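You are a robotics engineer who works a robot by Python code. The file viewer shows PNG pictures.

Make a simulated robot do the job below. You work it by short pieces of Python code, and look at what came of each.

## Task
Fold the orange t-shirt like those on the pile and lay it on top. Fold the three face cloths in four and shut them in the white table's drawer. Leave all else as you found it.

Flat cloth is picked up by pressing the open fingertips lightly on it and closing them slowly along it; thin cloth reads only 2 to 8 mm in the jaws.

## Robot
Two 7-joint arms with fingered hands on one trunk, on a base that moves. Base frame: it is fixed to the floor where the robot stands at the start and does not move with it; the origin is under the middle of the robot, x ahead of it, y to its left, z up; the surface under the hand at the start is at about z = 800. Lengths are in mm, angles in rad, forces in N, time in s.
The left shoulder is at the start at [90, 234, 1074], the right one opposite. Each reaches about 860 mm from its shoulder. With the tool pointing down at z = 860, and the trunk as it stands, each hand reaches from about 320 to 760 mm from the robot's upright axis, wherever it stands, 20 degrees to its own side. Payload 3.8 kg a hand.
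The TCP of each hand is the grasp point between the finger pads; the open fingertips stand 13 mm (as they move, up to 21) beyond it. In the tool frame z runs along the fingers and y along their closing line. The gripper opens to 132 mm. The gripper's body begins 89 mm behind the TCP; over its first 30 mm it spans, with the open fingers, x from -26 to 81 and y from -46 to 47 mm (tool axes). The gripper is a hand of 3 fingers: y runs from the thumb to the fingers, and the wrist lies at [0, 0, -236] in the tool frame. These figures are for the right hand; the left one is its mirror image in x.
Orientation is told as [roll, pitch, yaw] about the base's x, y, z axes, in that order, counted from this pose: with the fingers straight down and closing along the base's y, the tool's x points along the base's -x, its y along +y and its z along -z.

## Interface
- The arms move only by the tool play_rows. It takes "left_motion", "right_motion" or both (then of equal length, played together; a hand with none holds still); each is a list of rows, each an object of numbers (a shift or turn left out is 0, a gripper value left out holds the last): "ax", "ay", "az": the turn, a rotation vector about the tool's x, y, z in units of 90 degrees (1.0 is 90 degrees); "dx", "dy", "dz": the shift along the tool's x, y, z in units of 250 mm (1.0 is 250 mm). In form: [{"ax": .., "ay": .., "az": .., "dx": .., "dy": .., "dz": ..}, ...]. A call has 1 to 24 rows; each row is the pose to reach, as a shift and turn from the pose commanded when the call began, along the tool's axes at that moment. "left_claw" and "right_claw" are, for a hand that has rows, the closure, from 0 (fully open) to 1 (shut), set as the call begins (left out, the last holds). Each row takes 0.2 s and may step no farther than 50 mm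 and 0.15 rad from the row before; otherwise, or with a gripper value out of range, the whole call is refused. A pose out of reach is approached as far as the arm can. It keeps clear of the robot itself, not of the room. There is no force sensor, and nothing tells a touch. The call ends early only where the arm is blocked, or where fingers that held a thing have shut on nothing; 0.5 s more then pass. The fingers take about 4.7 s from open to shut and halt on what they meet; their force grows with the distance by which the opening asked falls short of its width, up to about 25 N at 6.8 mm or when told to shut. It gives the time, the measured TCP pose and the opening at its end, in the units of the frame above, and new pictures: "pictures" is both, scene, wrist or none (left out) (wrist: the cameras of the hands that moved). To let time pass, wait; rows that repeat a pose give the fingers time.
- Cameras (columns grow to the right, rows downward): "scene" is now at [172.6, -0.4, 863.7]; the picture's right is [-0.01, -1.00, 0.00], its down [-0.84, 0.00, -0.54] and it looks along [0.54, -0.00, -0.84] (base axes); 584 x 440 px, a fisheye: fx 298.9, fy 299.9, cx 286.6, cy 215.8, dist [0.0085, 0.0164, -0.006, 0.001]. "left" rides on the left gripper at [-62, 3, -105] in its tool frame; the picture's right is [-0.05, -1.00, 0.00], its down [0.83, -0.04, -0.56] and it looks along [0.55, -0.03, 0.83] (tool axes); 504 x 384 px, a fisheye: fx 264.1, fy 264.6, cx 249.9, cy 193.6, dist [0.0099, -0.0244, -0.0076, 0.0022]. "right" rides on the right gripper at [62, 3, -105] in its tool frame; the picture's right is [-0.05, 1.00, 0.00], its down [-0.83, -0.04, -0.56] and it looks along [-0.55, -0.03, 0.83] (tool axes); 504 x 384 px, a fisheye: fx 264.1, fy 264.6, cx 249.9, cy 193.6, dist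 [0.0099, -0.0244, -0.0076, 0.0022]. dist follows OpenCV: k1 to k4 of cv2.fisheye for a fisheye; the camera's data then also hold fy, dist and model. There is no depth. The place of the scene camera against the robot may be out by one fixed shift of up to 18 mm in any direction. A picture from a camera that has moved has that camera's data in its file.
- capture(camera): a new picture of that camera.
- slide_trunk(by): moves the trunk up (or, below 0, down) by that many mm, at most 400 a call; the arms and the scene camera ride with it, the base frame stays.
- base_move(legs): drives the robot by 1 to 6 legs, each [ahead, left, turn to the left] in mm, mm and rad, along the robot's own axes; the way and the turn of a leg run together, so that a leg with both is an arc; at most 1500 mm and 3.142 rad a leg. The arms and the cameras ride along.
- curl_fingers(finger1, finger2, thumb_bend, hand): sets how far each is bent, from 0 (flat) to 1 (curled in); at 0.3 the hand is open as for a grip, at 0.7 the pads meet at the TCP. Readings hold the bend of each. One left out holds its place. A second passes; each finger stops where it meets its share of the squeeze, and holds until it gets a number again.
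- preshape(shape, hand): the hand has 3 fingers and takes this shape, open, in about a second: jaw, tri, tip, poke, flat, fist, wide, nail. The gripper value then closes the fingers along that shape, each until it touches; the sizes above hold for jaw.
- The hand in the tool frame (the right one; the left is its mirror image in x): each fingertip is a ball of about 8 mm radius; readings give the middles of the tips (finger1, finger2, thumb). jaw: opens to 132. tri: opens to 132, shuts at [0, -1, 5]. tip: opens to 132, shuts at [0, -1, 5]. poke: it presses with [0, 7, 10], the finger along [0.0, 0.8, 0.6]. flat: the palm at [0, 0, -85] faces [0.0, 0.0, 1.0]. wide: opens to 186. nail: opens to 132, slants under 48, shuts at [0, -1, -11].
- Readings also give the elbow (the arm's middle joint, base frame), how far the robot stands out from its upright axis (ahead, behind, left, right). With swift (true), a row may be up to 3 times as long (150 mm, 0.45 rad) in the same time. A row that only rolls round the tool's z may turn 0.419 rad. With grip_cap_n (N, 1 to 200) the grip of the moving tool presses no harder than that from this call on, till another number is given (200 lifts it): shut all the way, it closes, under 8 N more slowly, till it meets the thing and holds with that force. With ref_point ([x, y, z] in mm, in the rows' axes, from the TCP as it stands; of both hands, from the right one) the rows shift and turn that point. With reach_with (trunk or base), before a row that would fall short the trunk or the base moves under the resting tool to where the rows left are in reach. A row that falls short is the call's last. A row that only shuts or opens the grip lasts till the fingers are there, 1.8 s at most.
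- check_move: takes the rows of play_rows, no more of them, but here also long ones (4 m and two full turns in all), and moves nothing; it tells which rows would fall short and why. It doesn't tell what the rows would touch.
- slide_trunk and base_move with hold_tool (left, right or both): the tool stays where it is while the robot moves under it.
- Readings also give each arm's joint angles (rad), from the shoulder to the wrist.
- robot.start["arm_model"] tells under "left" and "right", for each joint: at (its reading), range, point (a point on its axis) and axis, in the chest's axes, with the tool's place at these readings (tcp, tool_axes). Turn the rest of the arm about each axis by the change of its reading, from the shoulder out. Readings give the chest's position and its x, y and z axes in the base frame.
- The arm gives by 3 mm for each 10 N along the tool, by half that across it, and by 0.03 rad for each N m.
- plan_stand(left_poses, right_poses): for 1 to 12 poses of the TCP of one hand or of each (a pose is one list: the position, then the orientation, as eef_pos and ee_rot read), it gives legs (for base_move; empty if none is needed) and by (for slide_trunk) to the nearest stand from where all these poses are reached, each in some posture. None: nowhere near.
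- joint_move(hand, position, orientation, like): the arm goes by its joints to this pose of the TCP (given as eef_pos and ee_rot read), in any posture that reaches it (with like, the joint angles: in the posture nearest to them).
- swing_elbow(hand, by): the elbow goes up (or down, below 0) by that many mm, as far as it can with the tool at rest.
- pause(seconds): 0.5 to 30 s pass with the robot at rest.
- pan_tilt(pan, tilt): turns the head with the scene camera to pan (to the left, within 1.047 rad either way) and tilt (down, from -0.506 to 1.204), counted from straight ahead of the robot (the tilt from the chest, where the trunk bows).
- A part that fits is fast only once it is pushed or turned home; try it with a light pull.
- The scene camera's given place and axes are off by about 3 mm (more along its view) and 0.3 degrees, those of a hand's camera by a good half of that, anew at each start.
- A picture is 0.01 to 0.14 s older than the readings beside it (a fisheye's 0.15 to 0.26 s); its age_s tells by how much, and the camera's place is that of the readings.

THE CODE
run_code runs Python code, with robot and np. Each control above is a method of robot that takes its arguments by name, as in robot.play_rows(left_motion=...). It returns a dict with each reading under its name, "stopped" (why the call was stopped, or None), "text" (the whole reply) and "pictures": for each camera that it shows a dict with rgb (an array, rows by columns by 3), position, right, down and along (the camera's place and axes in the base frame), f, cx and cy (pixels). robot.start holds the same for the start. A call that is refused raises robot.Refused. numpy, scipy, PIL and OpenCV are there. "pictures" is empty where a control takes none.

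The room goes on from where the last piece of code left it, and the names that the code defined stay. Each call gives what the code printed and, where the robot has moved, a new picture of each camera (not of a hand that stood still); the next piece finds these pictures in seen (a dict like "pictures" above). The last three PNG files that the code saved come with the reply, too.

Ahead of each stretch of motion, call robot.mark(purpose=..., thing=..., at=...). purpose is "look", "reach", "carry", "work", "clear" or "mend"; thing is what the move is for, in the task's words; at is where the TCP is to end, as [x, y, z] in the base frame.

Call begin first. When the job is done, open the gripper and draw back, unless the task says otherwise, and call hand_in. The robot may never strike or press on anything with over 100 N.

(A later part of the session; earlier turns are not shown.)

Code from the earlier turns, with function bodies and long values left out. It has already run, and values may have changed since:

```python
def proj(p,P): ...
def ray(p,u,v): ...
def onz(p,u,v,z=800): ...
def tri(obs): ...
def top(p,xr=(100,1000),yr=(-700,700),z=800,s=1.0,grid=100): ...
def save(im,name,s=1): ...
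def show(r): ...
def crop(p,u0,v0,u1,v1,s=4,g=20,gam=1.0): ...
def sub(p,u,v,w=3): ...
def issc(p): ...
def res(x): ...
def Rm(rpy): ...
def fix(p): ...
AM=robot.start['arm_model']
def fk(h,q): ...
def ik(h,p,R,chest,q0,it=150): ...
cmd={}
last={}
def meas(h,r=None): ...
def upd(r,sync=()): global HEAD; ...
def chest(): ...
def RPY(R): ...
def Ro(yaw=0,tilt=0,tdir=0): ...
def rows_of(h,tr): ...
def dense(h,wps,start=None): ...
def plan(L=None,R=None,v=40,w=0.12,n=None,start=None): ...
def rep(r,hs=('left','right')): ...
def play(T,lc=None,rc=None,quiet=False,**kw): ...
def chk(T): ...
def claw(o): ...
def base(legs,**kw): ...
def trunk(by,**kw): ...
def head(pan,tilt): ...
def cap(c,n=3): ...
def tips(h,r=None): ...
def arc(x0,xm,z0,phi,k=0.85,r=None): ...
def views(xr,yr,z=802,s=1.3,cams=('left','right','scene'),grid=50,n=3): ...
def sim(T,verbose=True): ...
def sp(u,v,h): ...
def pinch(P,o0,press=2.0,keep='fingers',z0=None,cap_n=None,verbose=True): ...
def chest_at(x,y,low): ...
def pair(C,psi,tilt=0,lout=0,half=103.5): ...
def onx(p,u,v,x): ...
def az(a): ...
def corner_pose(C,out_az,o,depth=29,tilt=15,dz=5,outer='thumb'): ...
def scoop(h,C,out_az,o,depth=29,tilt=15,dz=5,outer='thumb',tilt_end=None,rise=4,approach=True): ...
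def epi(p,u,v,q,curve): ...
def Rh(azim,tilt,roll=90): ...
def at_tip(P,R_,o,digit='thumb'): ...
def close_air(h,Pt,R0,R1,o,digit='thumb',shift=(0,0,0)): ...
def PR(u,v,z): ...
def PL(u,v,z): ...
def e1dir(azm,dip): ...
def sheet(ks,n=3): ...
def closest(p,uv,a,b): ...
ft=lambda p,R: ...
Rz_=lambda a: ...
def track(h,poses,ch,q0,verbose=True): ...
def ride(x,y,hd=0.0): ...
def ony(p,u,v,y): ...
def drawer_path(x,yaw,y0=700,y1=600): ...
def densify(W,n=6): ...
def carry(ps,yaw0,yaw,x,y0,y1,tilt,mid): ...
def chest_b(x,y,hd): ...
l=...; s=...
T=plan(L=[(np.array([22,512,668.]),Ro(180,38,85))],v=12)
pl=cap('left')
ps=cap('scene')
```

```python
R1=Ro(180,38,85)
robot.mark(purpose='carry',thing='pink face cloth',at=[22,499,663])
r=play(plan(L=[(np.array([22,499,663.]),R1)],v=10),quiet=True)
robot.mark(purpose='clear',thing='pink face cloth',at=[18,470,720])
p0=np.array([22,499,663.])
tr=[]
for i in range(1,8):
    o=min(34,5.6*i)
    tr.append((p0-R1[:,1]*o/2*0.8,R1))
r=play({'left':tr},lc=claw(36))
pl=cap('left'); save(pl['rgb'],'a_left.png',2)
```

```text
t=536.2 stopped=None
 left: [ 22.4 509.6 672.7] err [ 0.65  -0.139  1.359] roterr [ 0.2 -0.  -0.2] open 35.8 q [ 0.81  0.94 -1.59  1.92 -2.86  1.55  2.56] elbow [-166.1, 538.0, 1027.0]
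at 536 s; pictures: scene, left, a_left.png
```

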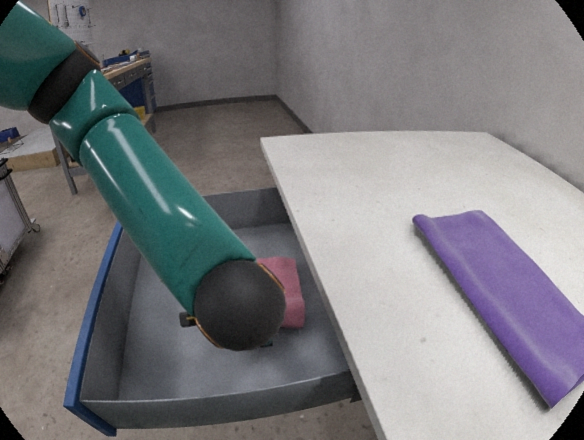

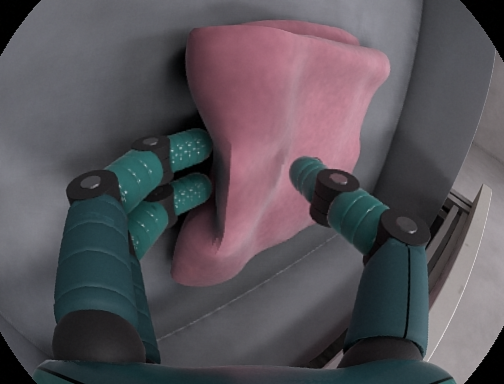

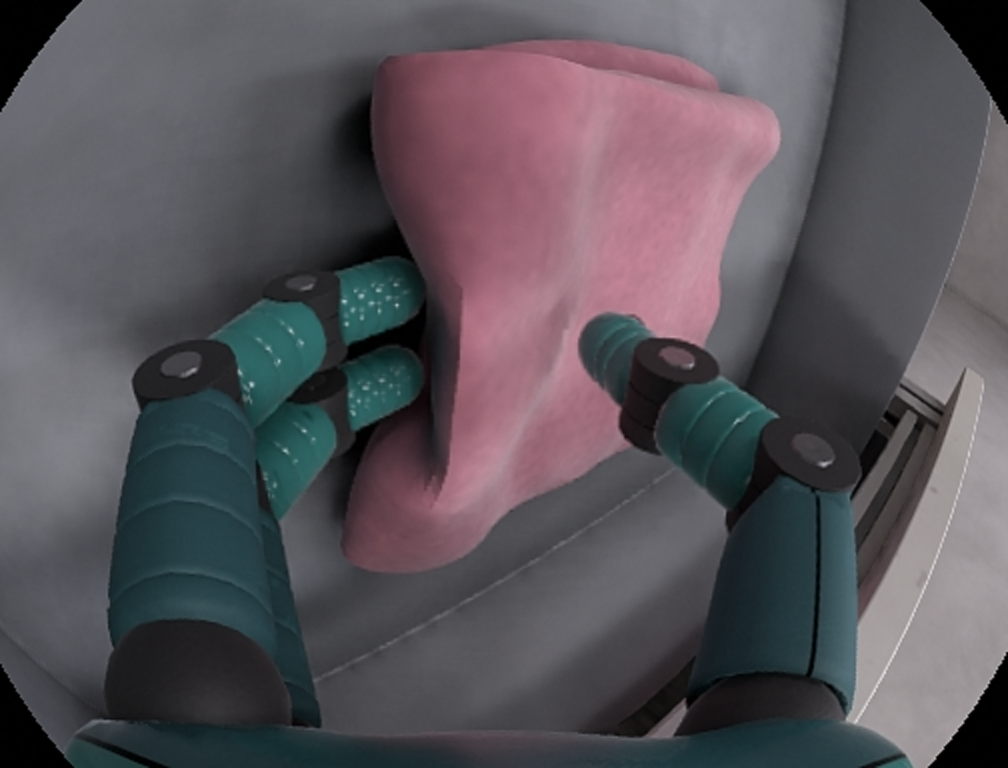

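```python
W=[(np.array([20,480,678.]),Ro(180,36,85)),(np.array([8,470,760.]),Ro(172,24,85)),(np.array([10,470,870.]),Ro(150,10,85))]
T=plan(L=W,v=35)
print(len(T['left']),sim(T))
W2=W+[(np.array([120,430,950.]),Ro(90,0,0)),(np.array([260,370,950.]),Ro(25,0,0)),(np.array([315,348,920.]),Ro(0,0,0))]
T2=plan(L=W2,v=40)
print(len(T2['left']),sim(T2))
print(chk(T)['text'][:400])
```

```text
left err 0.2 margins [1.77 1.09 0.96 0.11 0.02 0.41 0.41] q4 1.93 2.4 elbow z 1023
10 True
left err 0.2 margins [1.38 0.98 0.96 0.11 0.02 0.41 0.41] q4 1.35 2.41 elbow z 1023
34 True
every row is in reach
left fingertips at the last pose, as now bent (base frame): [[-13.0, 454.0, 863.0], [8.0, 443.0, 861.0], [24.0, 494.0, 871.0]]
every row is in reach
left fingertips at the last pose, as now bent (base frame): [[-13.0, 454.0, 863.0], [8.0, 443.0, 861.0], [24.0, 494.0, 871.0]]
at 536 s; pictures: scene
```

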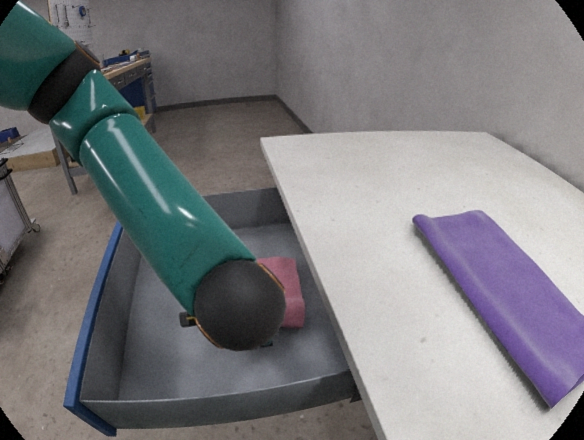

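```python
robot.mark(purpose='clear',thing='pink face cloth',at=[10,470,870])
tr=T2['left']
k=[i for i,(p,R) in enumerate(tr) if p[2]>=840][0]+1
r=play({'left':tr[:k]},quiet=True,pictures='wrist')
pk1=fix(r['pictures']['left'])
robot.mark(purpose='reach',thing='purple face cloth',at=[315,348,920])
r=play({'left':tr[k:]},lc=claw(56))
pl=cap('left'); ps=cap('scene')
save(pk1['rgb'],'a_pink.png',2)
save(top(ps,xr=(-230,230),yr=(320,790),z=650,s=1.8,grid=50),'b.png')
save(top(pl,xr=(200,460),yr=(160,540),z=803,s=2.2,grid=50),'c.png')
```

```text
t=544.3 stopped=None
 left: [315.3 347.5 921. ] err [ 0.3 -0.5  1. ] roterr [-0.2 -0.1 -0.1] open 55.2 q [ 1.58  0.58 -1.33  1.35 -1.59  1.48 -1.04] elbow [44.0, 472.9, 1184.0]
at 544 s; pictures: scene, left, a_pink.png, b.png, c.png
```

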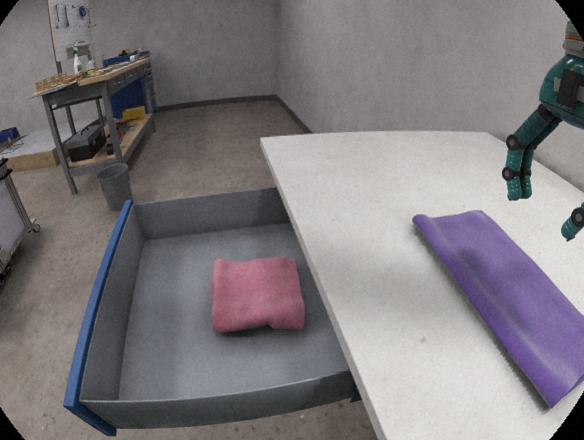

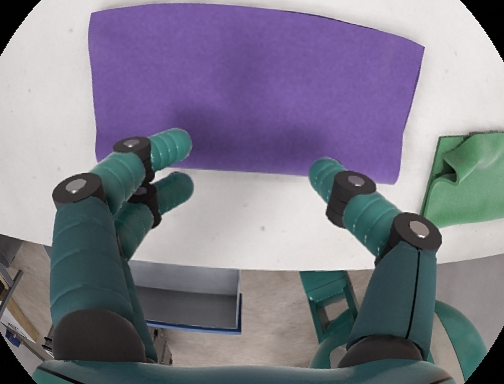

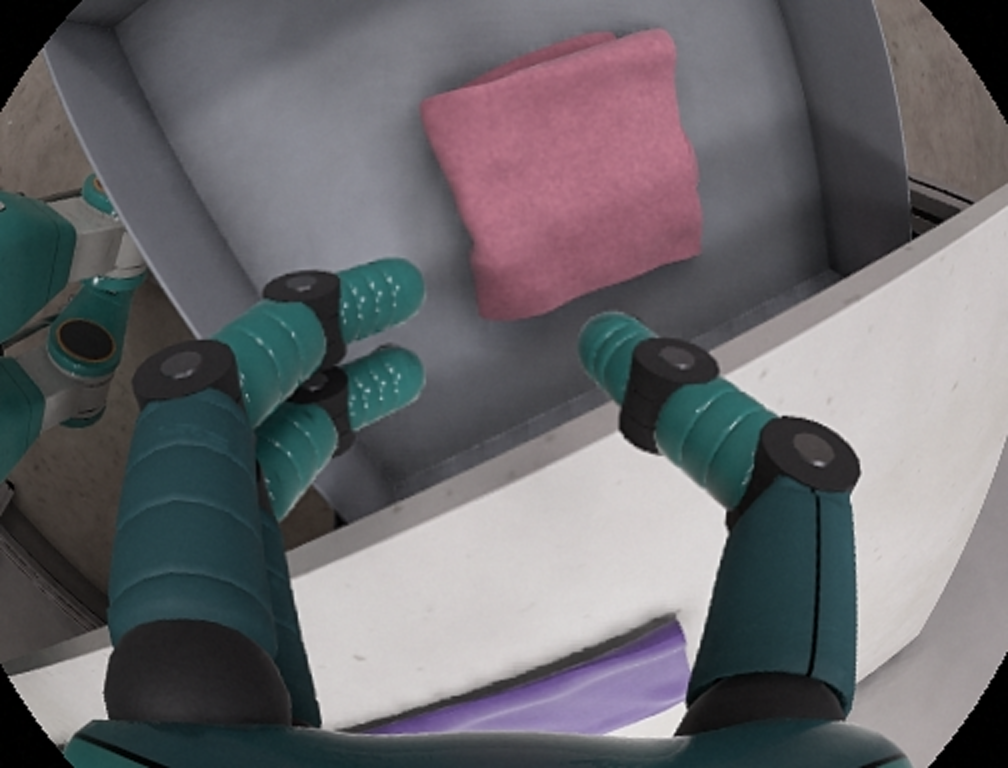

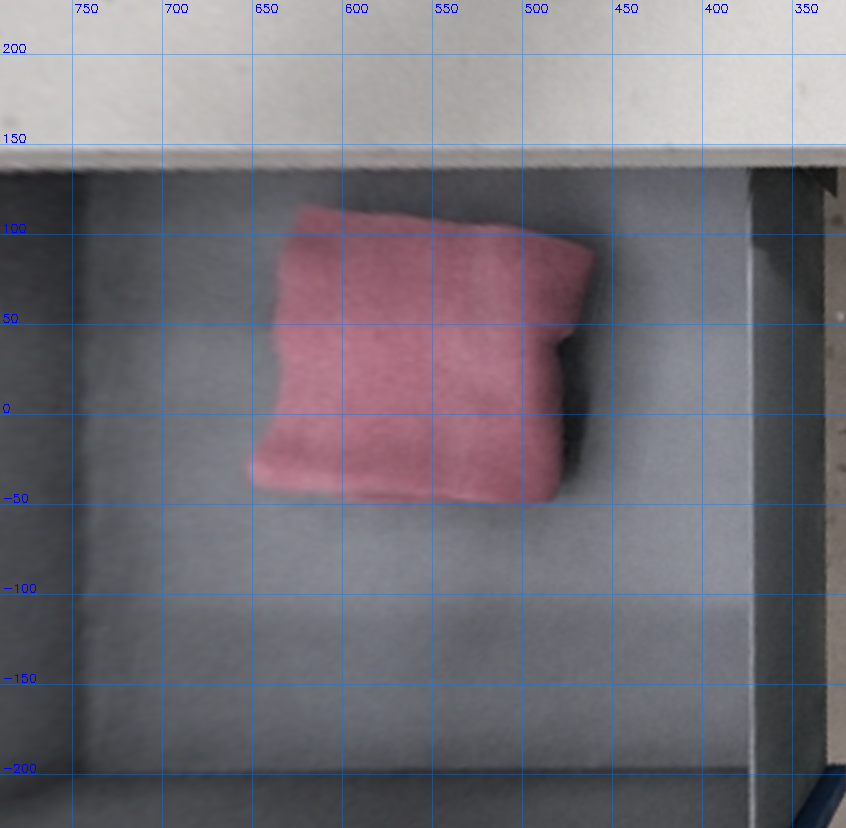

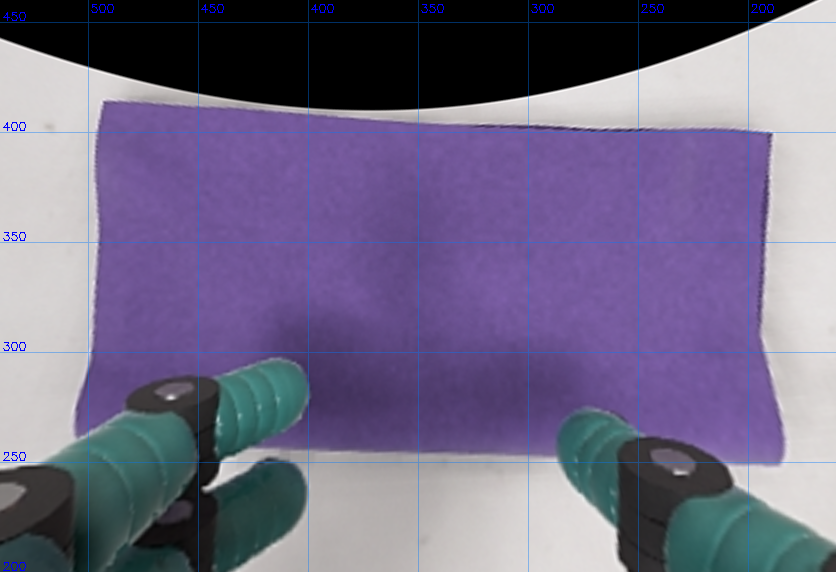

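```python
robot.mark(purpose='reach',thing='purple face cloth',at=[324,345,816])
Rp=Ro(-2.5)
r=play(plan(L=[(np.array([324,345,832.]),Rp)],v=30),quiet=True)
r=pinch({'left':((324,345,816),Rp)},56,press=3.5,keep=None)
pl=cap('left'); save(pl['rgb'],'a.png',2)
```

```text
pressed by {'left': np.float64(2.2000000000000455)} {'left': array([813.665, 813.535, 815.9  ])}
t=549.6 stopped=None
 left: [325.1 345.1 819.8] err [1.1 0.1 5.1] roterr [ 0.1 -0.1 -0. ] open 8.4 q [ 1.45  0.45 -1.41  1.18 -1.69  1.34 -1.14] elbow [54.9, 449.1, 1128.1]
left [[-12.4, 13.4, 4.4], [11.1, 11.1, 6.1], [-0.5, -17.3, 5.0]]
at 550 s; pictures: scene, left, a.png
```

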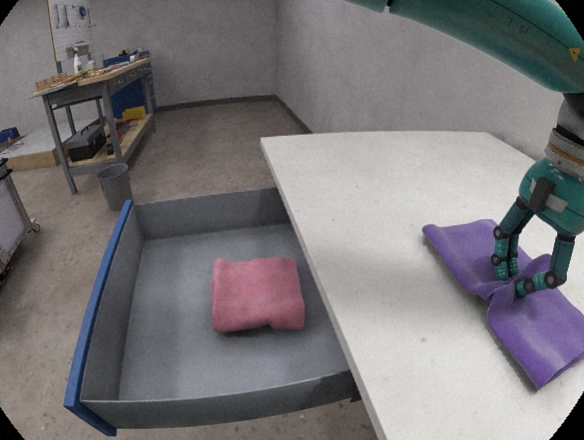

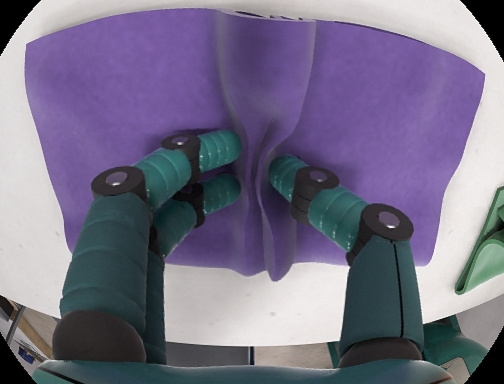

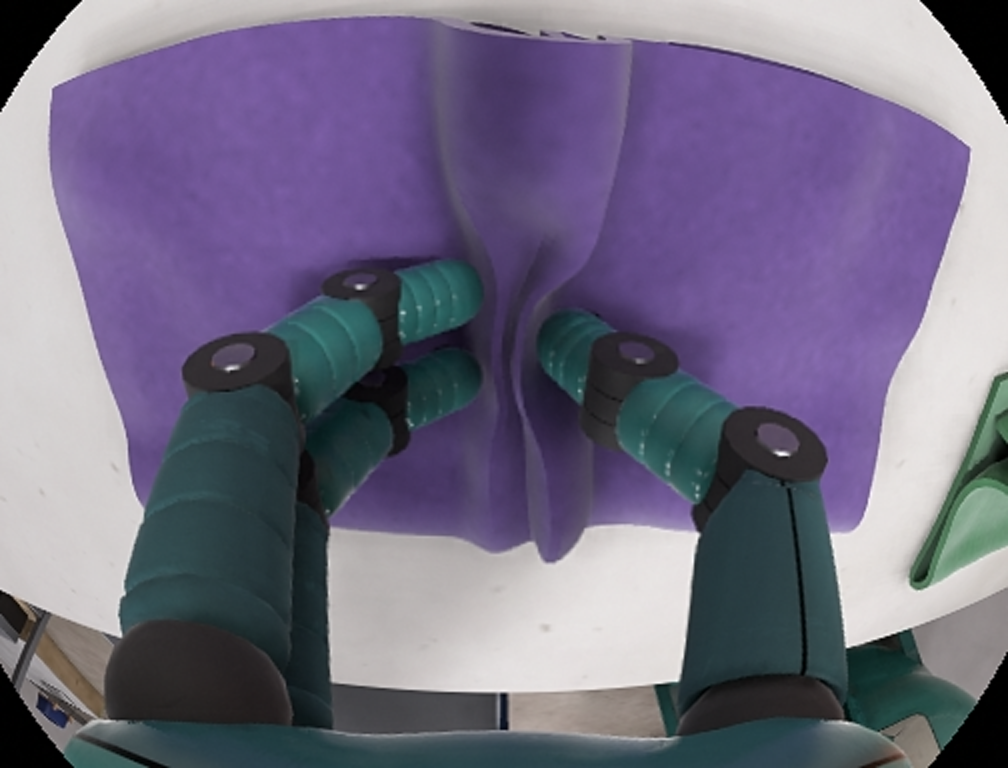

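```python
X=-126
Wl=[(np.array([324,345,880.]),Rp),(np.array([305,365,965.]),Rp),(np.array([200,480,985.]),Ro(-1,5,90)),(np.array([0,630,960.]),Ro(0,15,90)),(np.array([X,675,880.]),Ro(0,25,90))]
Wd=[(np.array([X,670,800.]),Ro(0,30,90)),(np.array([X,630,762.]),Ro(0,34,90)),(np.array([X,570,735.]),Ro(0,36,90)),(np.array([X,510,700.]),Ro(0,34,90)),(np.array([X,460,675.]),Ro(0,26,90)),(np.array([X,428,664.]),Ro(0,18,90))]
T=plan(L=Wl+Wd,v=35)
print(len(T['left']),sim(T))
print(chest())
save(top(pk1,xr=(-230,150),yr=(320,790),z=650,s=1.8,grid=50),'a.png')
save(top(pk1,xr=(-230,150),yr=(320,790),z=635,s=1.8,grid=50),'b.png')
```

```text
left err 10.1 margins [1.34 0.59 0.02 0.29 0.02 0.44 1.55] q4 1.19 2.23 elbow z 1112
37 False
(array([-109.1,   34.2, 1183. ]), array([[ 0.843,  0.524, -0.123],
       [-0.528,  0.849,  0.   ],
       [ 0.105,  0.065,  0.992]]))
at 550 s; pictures: a.png, b.png
```

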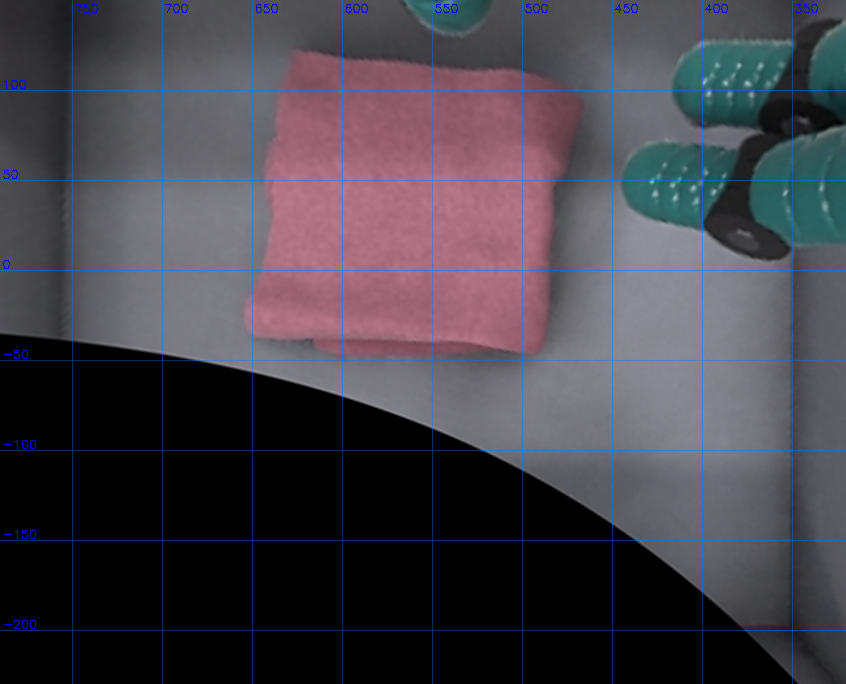

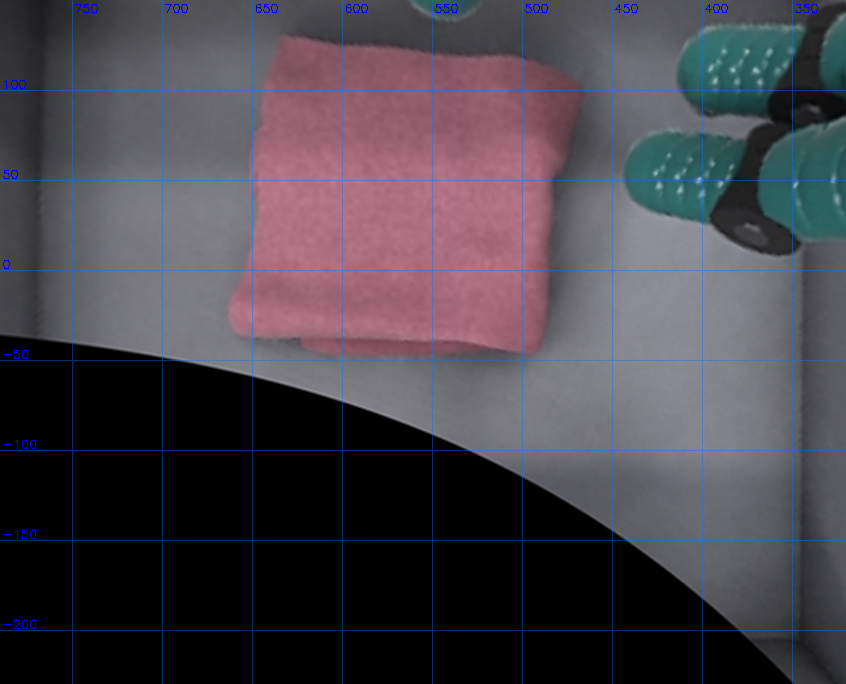

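```python
def show(T,h='left'):
    q=np.array(last[h+'_joint angles'])
    for p,R in T[h]:
        q,e,el=ik(h,p,R,chest(),q,40); print(p.round(),round(e,1),q.round(2),el.round())
show(T)
print(AM['left']['range'])
```

```text
[324. 345. 823.] 0.0 [ 1.45  0.46 -1.41  1.19 -1.68  1.34 -1.14] [  53.  451. 1130.]
[324. 345. 839.] 0.2 [ 1.47  0.47 -1.4   1.22 -1.67  1.36 -1.13] [  53.  454. 1139.]
[324. 345. 863.] 0.0 [ 1.51  0.5  -1.38  1.25 -1.65  1.4  -1.12] [  52.  458. 1152.]
[323. 346. 895.] 0.0 [ 1.55  0.53 -1.35  1.28 -1.61  1.45 -1.11] [  51.  463. 1170.]
[318. 352. 933.] 0.0 [ 1.59  0.58 -1.32  1.33 -1.57  1.5  -1.1 ] [  44.  472. 1190.]
[308. 361. 961.] 0.0 [ 1.62  0.63 -1.3   1.38 -1.54  1.54 -1.1 ] [  35.  483. 1205.]
[297. 374. 970.] 0.0 [ 1.62  0.69 -1.29  1.43 -1.54  1.55 -1.09] [  24.  493. 1211.]
[279. 395. 976.] 0.0 [ 1.62  0.76 -1.29  1.5  -1.54  1.56 -1.09] [   5.  509. 1216.]
[256. 421. 981.] 0.0 [ 1.6   0.86 -1.29  1.58 -1.54  1.57 -1.1 ] [ -20.  527. 1221.]
[231. 449. 984.] 0.0 [ 1.58  0.96 -1.29  1.65 -1.54  1.57 -1.12] [ -48.  543. 1226.]
[206. 474. 985.] 0.0 [ 1.56  1.05 -1.28  1.72 -1.55  1.57 -1.14] [ -75.  556. 1229.]
[183. 496. 985.] 0.0 [ 1.54  1.13 -1.28  1.78 -1.56  1.56 -1.17] [-101.  565. 1233.]
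[158. 518. 984.] 0.0 [ 1.52  1.22 -1.29  1.83 -1.58  1.55 -1.2 ] [-128.  572. 1236.]
[133. 539. 982.] 0.0 [ 1.49  1.31 -1.29  1.88 -1.59  1.53 -1.23] [-156.  576. 1239.]
[107. 560. 979.] 0.0 [ 1.46  1.39 -1.29  1.93 -1.61  1.5  -1.27] [-184.  578. 1243.]
[ 81. 580. 975.] 0.0 [ 1.43  1.48 -1.3   1.97 -1.63  1.47 -1.31] [-212.  577. 1247.]
[ 55. 598. 971.] 0.0 [ 1.39  1.56 -1.31  2.   -1.65  1.43 -1.35] [-239.  574. 1252.]
[ 29. 615. 966.] 0.0 [ 1.36  1.64 -1.32  2.03 -1.68  1.39 -1.39] [-263.  569. 1258.]
[  3. 629. 961.] 0.0 [ 1.32  1.72 -1.33  2.06 -1.7   1.33 -1.42] [-287.  562. 1264.]
[-26. 641. 953.] 0.0 [ 1.28  1.8  -1.36  2.1  -1.75  1.27 -1.44] [-310.  553. 1271.]
[-60. 653. 940.] 0.0 [ 1.22  1.88 -1.39  2.14 -1.82  1.18 -1.46] [-333.  540. 1279.]
[-92. 664. 922.] 0.0 [ 1.16  1.95 -1.45  2.17 -1.91  1.07 -1.45] [-350.  530. 1286.]
[-116.  672.  902.] 0.1 [ 1.1   1.98 -1.5   2.18 -2.02  0.98 -1.4 ] [-357.  525. 1288.]
[-126.  675.  880.] 0.1 [ 1.05  1.95 -1.54  2.18 -2.15  0.93 -1.3 ] [-354.  529. 1282.]
[-126.  674.  850.] 0.0 [ 1.    1.88 -1.58  2.17 -2.31  0.92 -1.16] [-342.  540. 1266.]
[-126.  672.  815.] 0.0 [ 0.95  1.79 -1.62  2.14 -2.48  0.93 -1.02] [-327.  552. 1243.]
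[-126.  664.  788.] 0.0 [ 0.9   1.71 -1.64  2.13 -2.62  0.98 -0.88] [-315.  560. 1221.]
[-126.  637.  766.] 0.1 [ 0.84  1.63 -1.66  2.17 -2.76  1.09 -0.74] [-304.  566. 1196.]
[-126.  609.  751.] 0.3 [ 0.76  1.55 -1.63  2.21 -2.84  1.21 -0.67] [-298.  568. 1171.]
[-126.  579.  739.] 10.1 [ 1.18  1.39 -2.17  2.23 -2.84  1.27 -0.39] [-228.  581. 1174.]
[-126.  550.  724.] 8.2 [ 1.4   1.1  -2.54  2.23 -2.84  1.28 -0.02] [-128.  573. 1169.]
[-126.  523.  707.] 5.8 [ 1.35  1.   -2.54  2.22 -2.84  1.33  0.07] [-106.  564. 1143.]
[-126.  495.  692.] 4.0 [ 1.32  0.93 -2.54  2.22 -2.84  1.32  0.14] [ -91.  556. 1125.]
[-126.  466.  678.] 3.9 [ 1.3   0.87 -2.54  2.22 -2.84  1.27  0.18] [ -80.  549. 1114.]
[-126.  446.  670.] 5.6 [ 1.3   0.86 -2.54  2.22 -2.84  1.21  0.19] [ -75.  546. 1112.]
[-126.  434.  666.] 7.2 [ 1.31  0.85 -2.54  2.22 -2.84  1.15  0.2 ] [ -73.  545. 1113.]
[-126.  428.  664.] 8.0 [ 1.31  0.85 -2.54  2.22 -2.84  1.12  0.2 ] [ -72.  545. 1114.]
[[-1.15192, 2.96706], [-0.40143, 2.56563], [-2.56563, 2.56563], [0.03491, 2.51327], [-2.86234, 2.86234], [-2.00713, 2.00713], [-3.00197, 3.00197]]
at 550 s; pictures: none, as the robot has not moved
```

```python
for tl in ([25,30,34,36,34,26,18],[18,22,24,22,18,14,10],[12,15,15,14,12,10,8],[5,5,5,5,5,5,5]):
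    ys=[675,670,630,570,510,460,425]; zs=[880,800,762,735,700,675,664]
    Wl=[(np.array([324,345,880.]),Rp),(np.array([305,365,965.]),Rp),(np.array([200,480,985.]),Ro(-1,3,90)),(np.array([0,630,960.]),Ro(0,tl[0]*0.6,90))]
    Wd=[(np.array([X,y,z],float),Ro(0,t,90)) for y,z,t in zip(ys,zs,tl)]
    T=plan(L=Wl+Wd,v=35); print(tl,len(T['left']),sim(T)); chk(T)
```

```text
left err 10.2 margins [1.35 0.59 0.02 0.29 0.02 0.44 1.55] q4 1.19 2.23 elbow z 1112
[25, 30, 34, 36, 34, 26, 18] 37 False
left hand would fall short: row 20 (row 20: joint 5 at its end (1 is at the shoulder); short by 44.0 mm and 0.017 rad; another posture of the arm reaches the last pose; with reach_with the robot looks for a place from which the rows are in reach)
left fingertips at the last pose, as now bent (base frame): [[-114.0, 438.0, 664.0], [-138.0, 436.0, 662.0], [-126.0, 410.0, 655.0]]
left err 0.3 margins [1.35 0.59 0.9  0.27 0.1  0.44 1.41] q4 1.19 2.24 elbow z 1089
[18, 22, 24, 22, 18, 14, 10] 37 True
every row is in reach
left fingertips at the last pose, as now bent (base frame): [[-114.0, 437.0, 662.0], [-138.0, 436.0, 661.0], [-126.0, 409.0, 657.0]]
left err 0.2 margins [1.35 0.6  0.94 0.28 0.14 0.44 1.27] q4 1.19 2.23 elbow z 1093
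[12, 15, 15, 14, 12, 10, 8] 37 True
every row is in reach
left fingertips at the last pose, as now bent (base frame): [[-114.0, 437.0, 662.0], [-138.0, 436.0, 660.0], [-126.0, 409.0, 658.0]]
left err 0.2 margins [1.35 0.63 0.97 0.3  0.21 0.44 1.1 ] q4 1.19 2.22 elbow z 1100
[5, 5, 5, 5, 5, 5, 5] 37 True
every row is in reach
left fingertips at the last pose, as now bent (base frame): [[-114.0, 437.0, 661.0], [-138.0, 435.0, 660.0], [-126.0, 408.0, 659.0]]
at 550 s; pictures: scene
```

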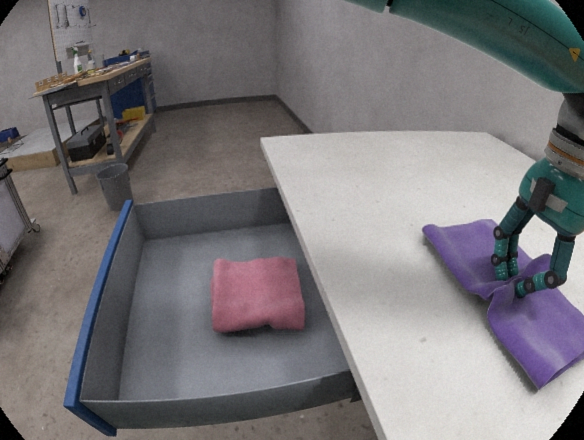

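```python
robot.mark(purpose='work',thing='purple face cloth',at=[300,370,975])
T=plan(L=[(np.array([324,345,900.]),Rp),(np.array([300,370,975.]),Rp)],v=28)
r=play(T)
pl=cap('left'); ps=cap('scene')
save(pl['rgb'],'a.png',2); save(ps['rgb'],'b.png',2)
```

```text
t=551.8 stopped=None
 left: [300.1 369.7 976.6] err [ 0.1 -0.3  1.6] roterr [ 0.  0. -0.] open 8.4 q [ 1.63  0.68 -1.28  1.41 -1.52  1.56 -1.1 ] elbow [27.1, 491.0, 1213.9]
at 554 s; pictures: scene, left, a.png, b.png
```

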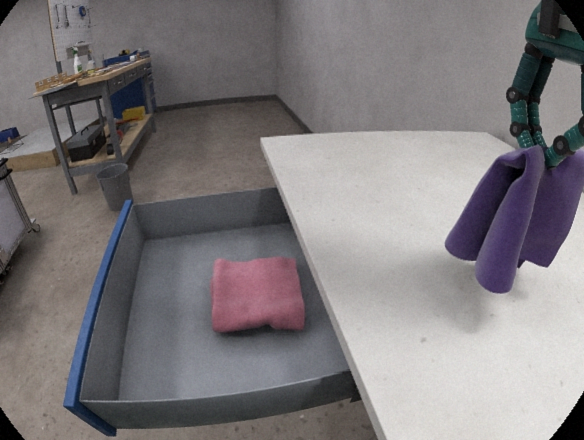

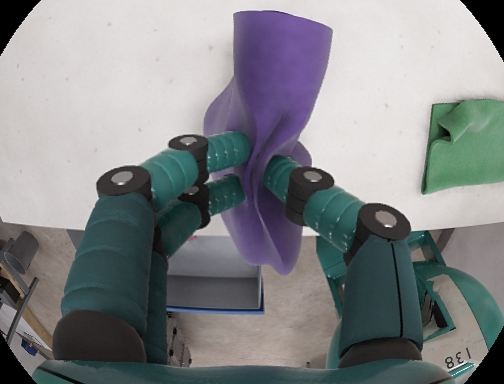

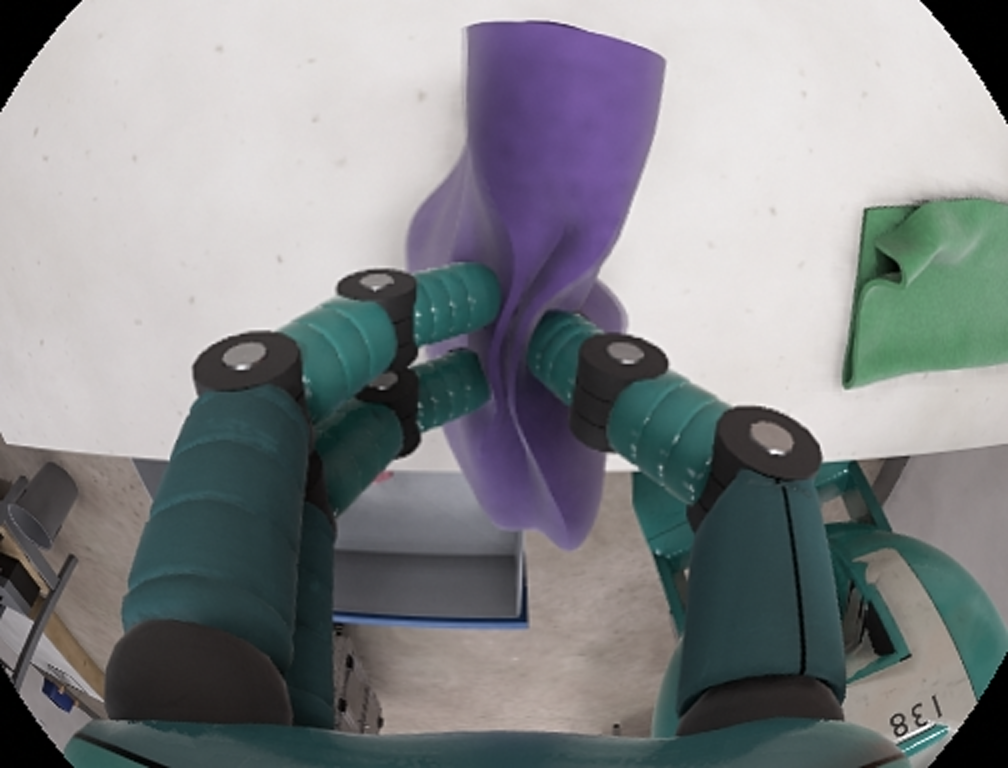

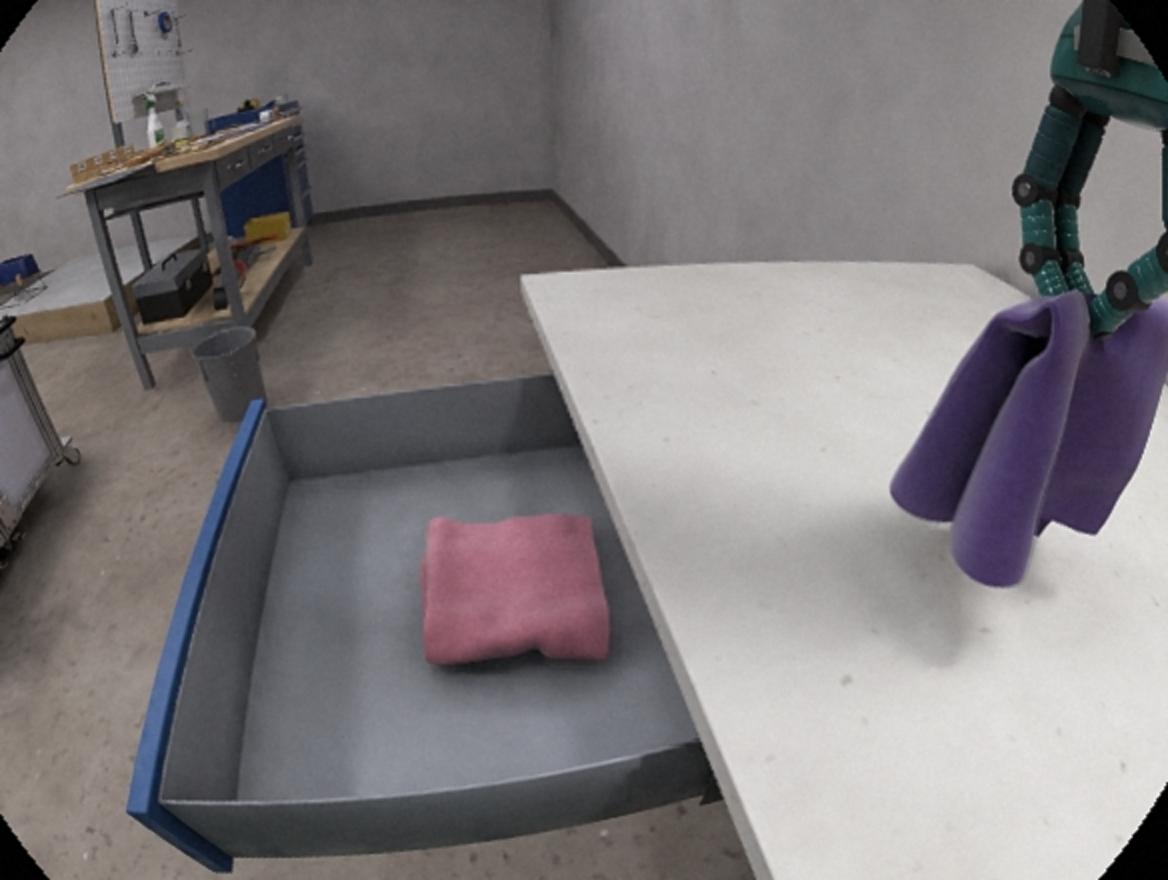

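```python
robot.mark(purpose='carry',thing='purple face cloth',at=[X,428,664])
T=plan(L=[(np.array([200,480,985.]),Ro(-1,3,90)),(np.array([0,630,965.]),Ro(0,10,90)),(np.array([X+4,675,900.]),Ro(0,18,90))],v=32)
print(sim(T))
r=play(T)
pl=cap('left'); ps=cap('scene')
save(pl['rgb'],'a.png',2); save(ps['rgb'],'b.png',2)
```

```text
left err 0.3 margins [1.34 0.58 1.1  0.4  1.   0.44 1.43] q4 1.43 2.11 elbow z 1214
True
t=558.4 stopped=None
 left: [-121.3  674.8  900.6] err [ 0.7 -0.2  0.6] roterr [-0.3  0.1 -0.1] open 7.3 q [ 1.02  1.99 -1.42  2.1  -1.84  0.94 -1.56] elbow [-358.1, 522.8, 1290.9]
at 559 s; pictures: scene, left, a.png, b.png
```

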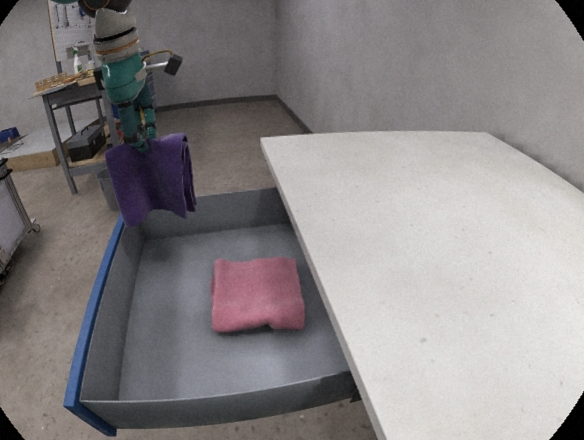

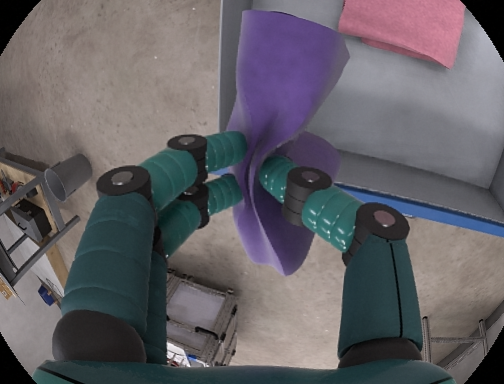

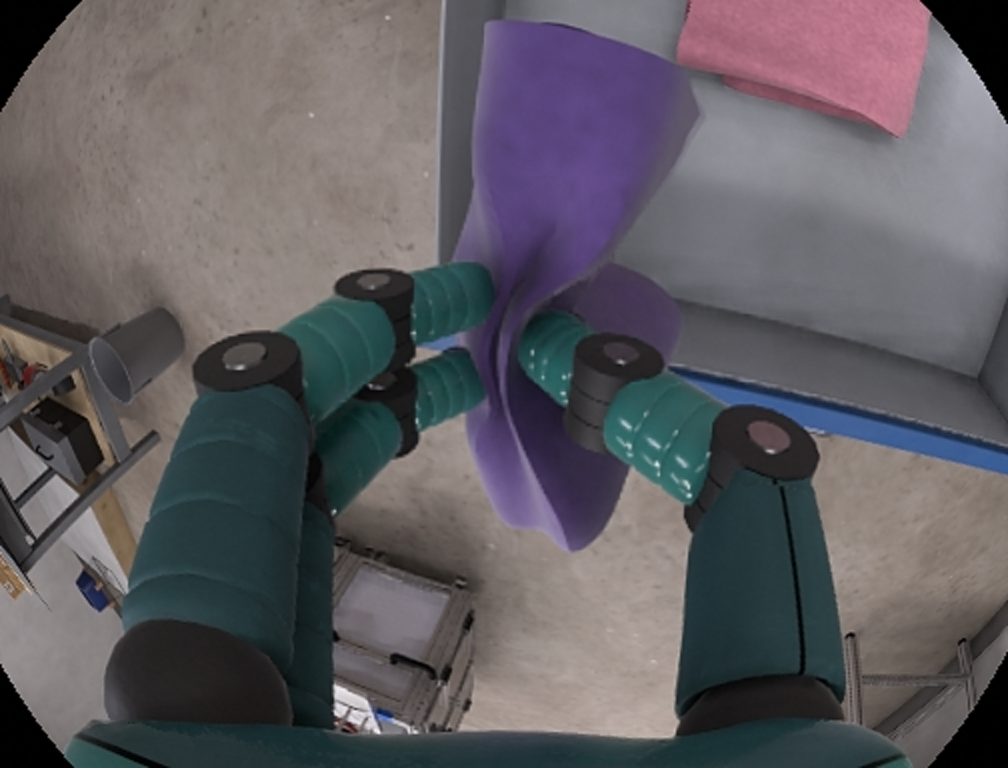

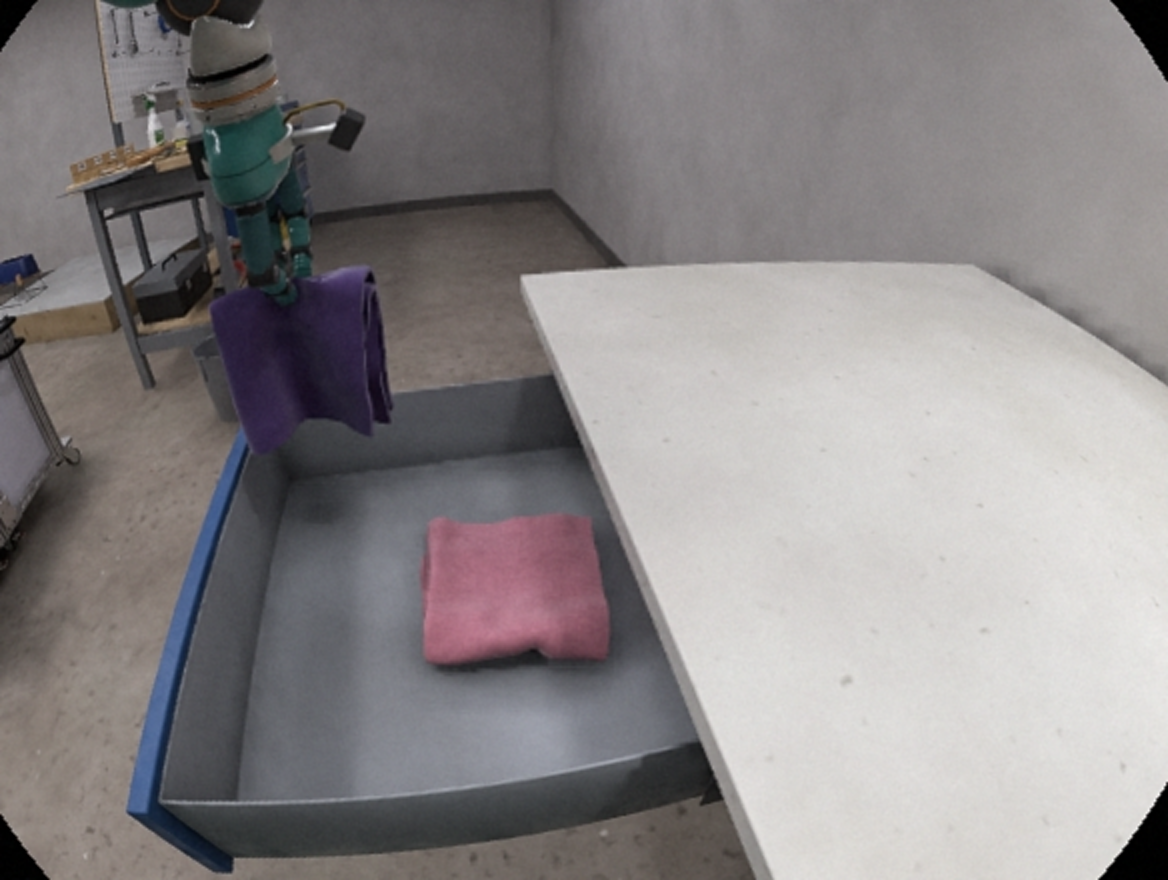

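```python
for nm,(u,v),y in [('top -x',(212,302),680),('top +x',(372,268),680),('bot -x',(255,452),650),('bot +x lead',(372,435),670),('bot +x trail',(392,420),720)]:
    print(nm,ony(ps,u/2,v/2,y).round())
print('front wall floor',onz(pl,680/2,300/2,633).round(),onz(pl,978/2,378/2,633).round())
print('front wall top',onz(pl,680/2,367/2,741).round(),onz(pl,1000/2,440/2,741).round())
print('far wall top',onz(pl,443/2,100/2,733).round())
print('pink',onz(pl,679/2,64/2,660).round(),onz(pl,725/2,86/2,642).round(),onz(pl,903/2,134/2,655).round())
print(tri([(pl,679/2,64/2),(ps,429/2,520/2)]))
save(crop(pl,320,0,480,80,6),'a.png') if False else None
```

```text
top -x [-197.  680.  889.]
top +x [-54. 680. 897.]
bot -x [-187.  650.  754.]
bot +x lead [-79. 670. 743.]
bot +x trail [-64. 720. 725.]
front wall floor [-205.  617.  633.] [-203.  339.  633.]
front wall top [-201.  617.  741.] [-197.  381.  741.]
far wall top [-74. 762. 733.]
pink [-39. 644. 660.] [-47. 613. 642.] [-43. 489. 655.]
(array([-38.516, 643.554, 654.84 ]), [0.3544688883346581, 0.35446888833462453])
at 559 s; pictures: none, as the robot has not moved
```

```python
X=-120
ys=[675,668,636,588,540]; zs=[850,802,778,762,740]; tl=[20,22,24,23,21]
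T=plan(L=[(np.array([X,y,z],float),Ro(0,t,90)) for y,z,t in zip(ys,zs,tl)],v=22)
print(len(T['left']),sim(T)); chk(T)
r=play(T)
pl=cap('left'); ps=cap('scene')
save(pl['rgb'],'a.png',2); save(ps['rgb'],'b.png',2)
```

```text
left err 0.3 margins [1.88 0.59 1.   0.22 0.2  0.9  1.47] q4 2.06 2.29 elbow z 1171
14 True
every row is in reach
left fingertips at the last pose, as now bent (base frame): [[-108.0, 550.0, 739.0], [-132.0, 550.0, 739.0], [-120.0, 530.0, 734.0]]
t=562.5 stopped=None
 left: [-119.   539.9  740.6] err [ 1.  -0.1  0.6] roterr [ 0.2  0.2 -0.2] open 7.0 q [ 0.75  1.57 -1.57  2.31 -2.66  1.12 -0.73] elbow [-298.0, 569.1, 1171.0]
at 563 s; pictures: scene, left, a.png, b.png
```

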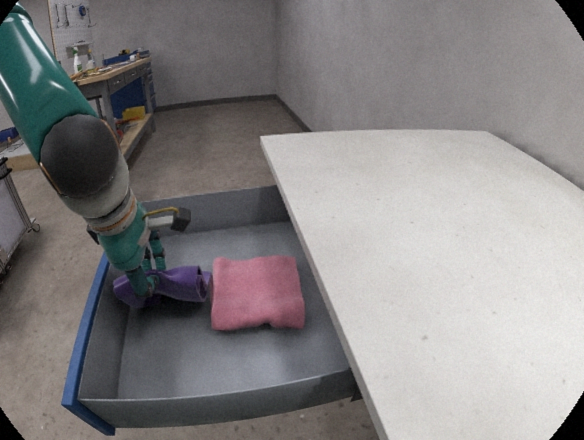

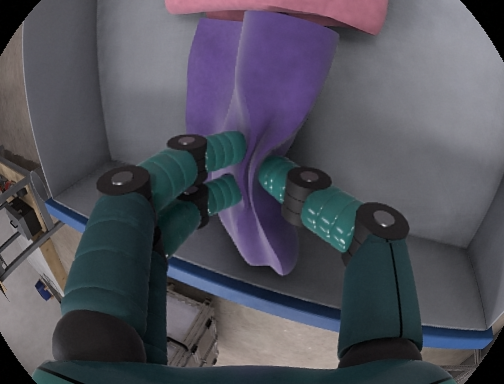

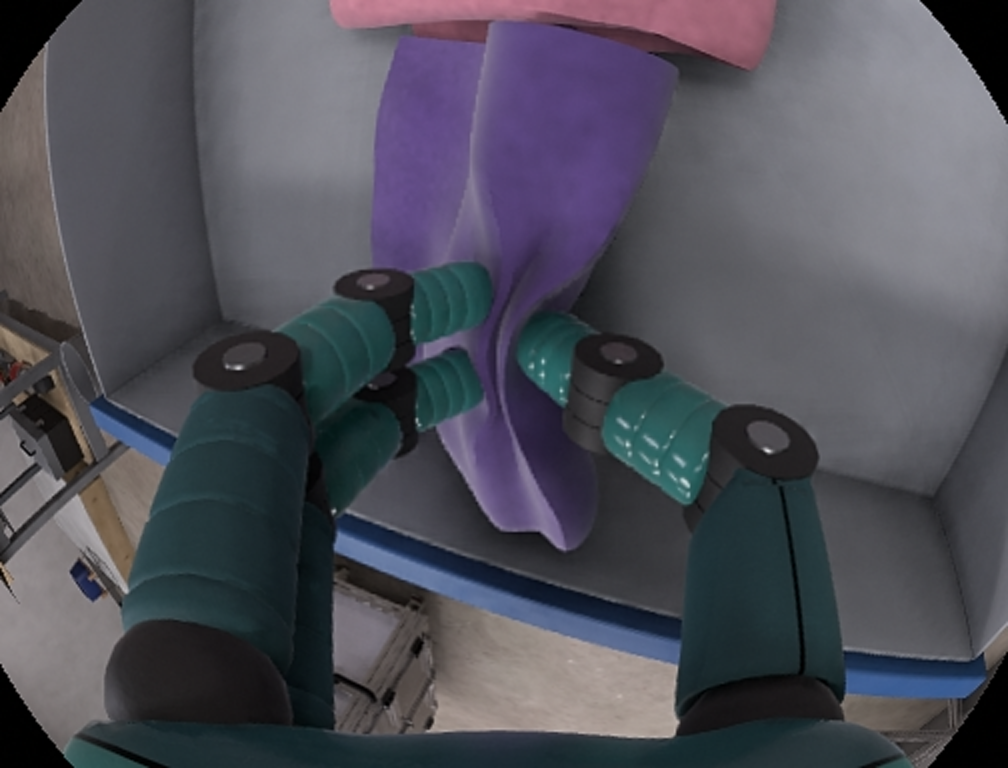

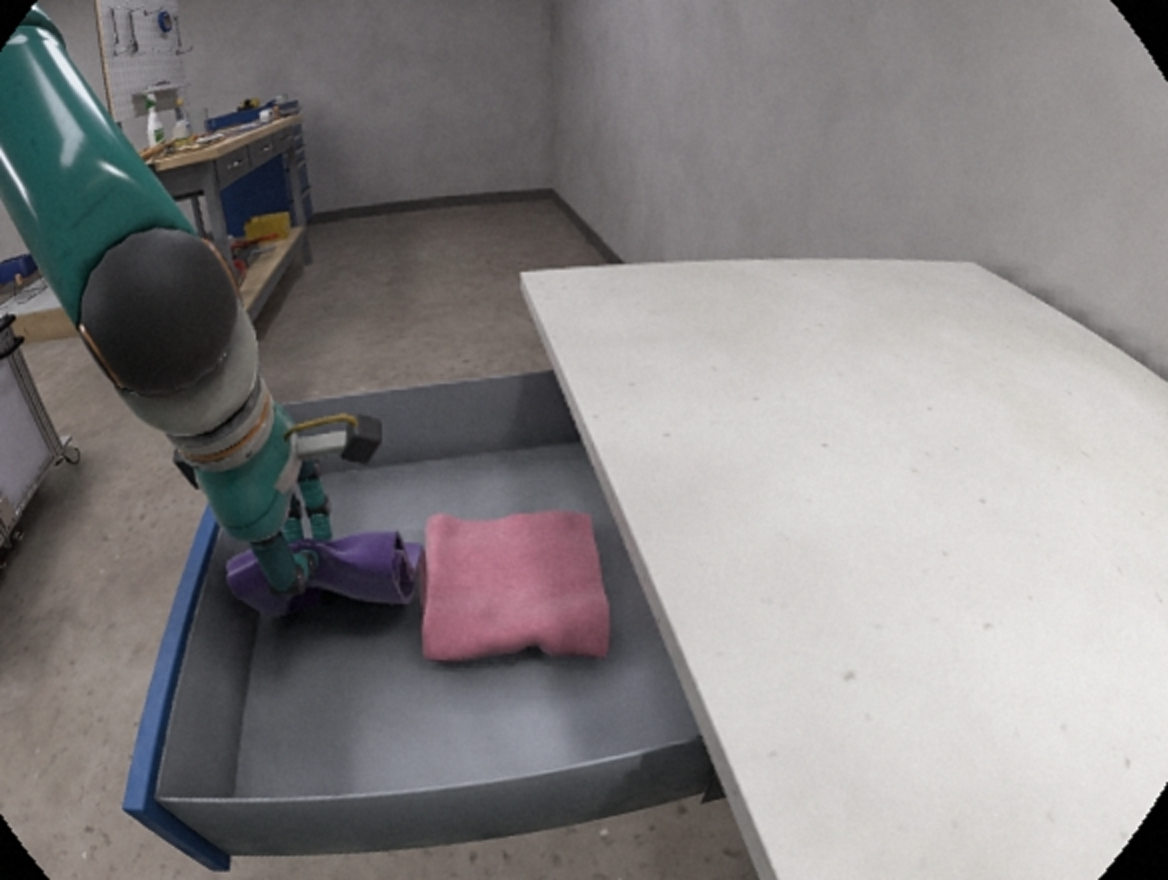

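```python
ys=[492,455,430]; zs=[703,673,658]; tl=[19,17,16]
T=plan(L=[(np.array([X-1,y,z],float),Ro(0,t,90)) for y,z,t in zip(ys,zs,tl)],v=22)
print(len(T['left']),sim(T)); print(chk(T)['text'][:50])
r=play(T); print(tips('left').round())
pl=cap('left'); ps=cap('scene')
save(pl['rgb'],'a.png',2); save(ps['rgb'],'b.png',2)
```

```text
left err 2.1 margins [1.71 1.01 0.95 0.21 0.02 0.75 2.29] q4 2.24 2.31 elbow z 1062
9 True
every row is in reach
left fingertips at the last pose, as now bent (base frame): [[-109.0, 440.0, 657.0], [-133.0, 441.0, 657.0], [-121.0, 419.0, 653.0]]
every row is in reach
left fingertips at the last 
t=564.8 stopped=None
 left: [-119.8  430.1  662.5] err [1.2 0.1 4.5] roterr [0.5 0.  0. ] open 7.3 q [ 0.61  1.23 -1.65  2.24 -2.85  1.26 -0.52] elbow [-265.0, 553.9, 1069.0]
[[-108.  441.  662.]
 [-132.  440.  660.]
 [-120.  419.  656.]]
at 565 s; pictures: scene, left, a.png, b.png
```

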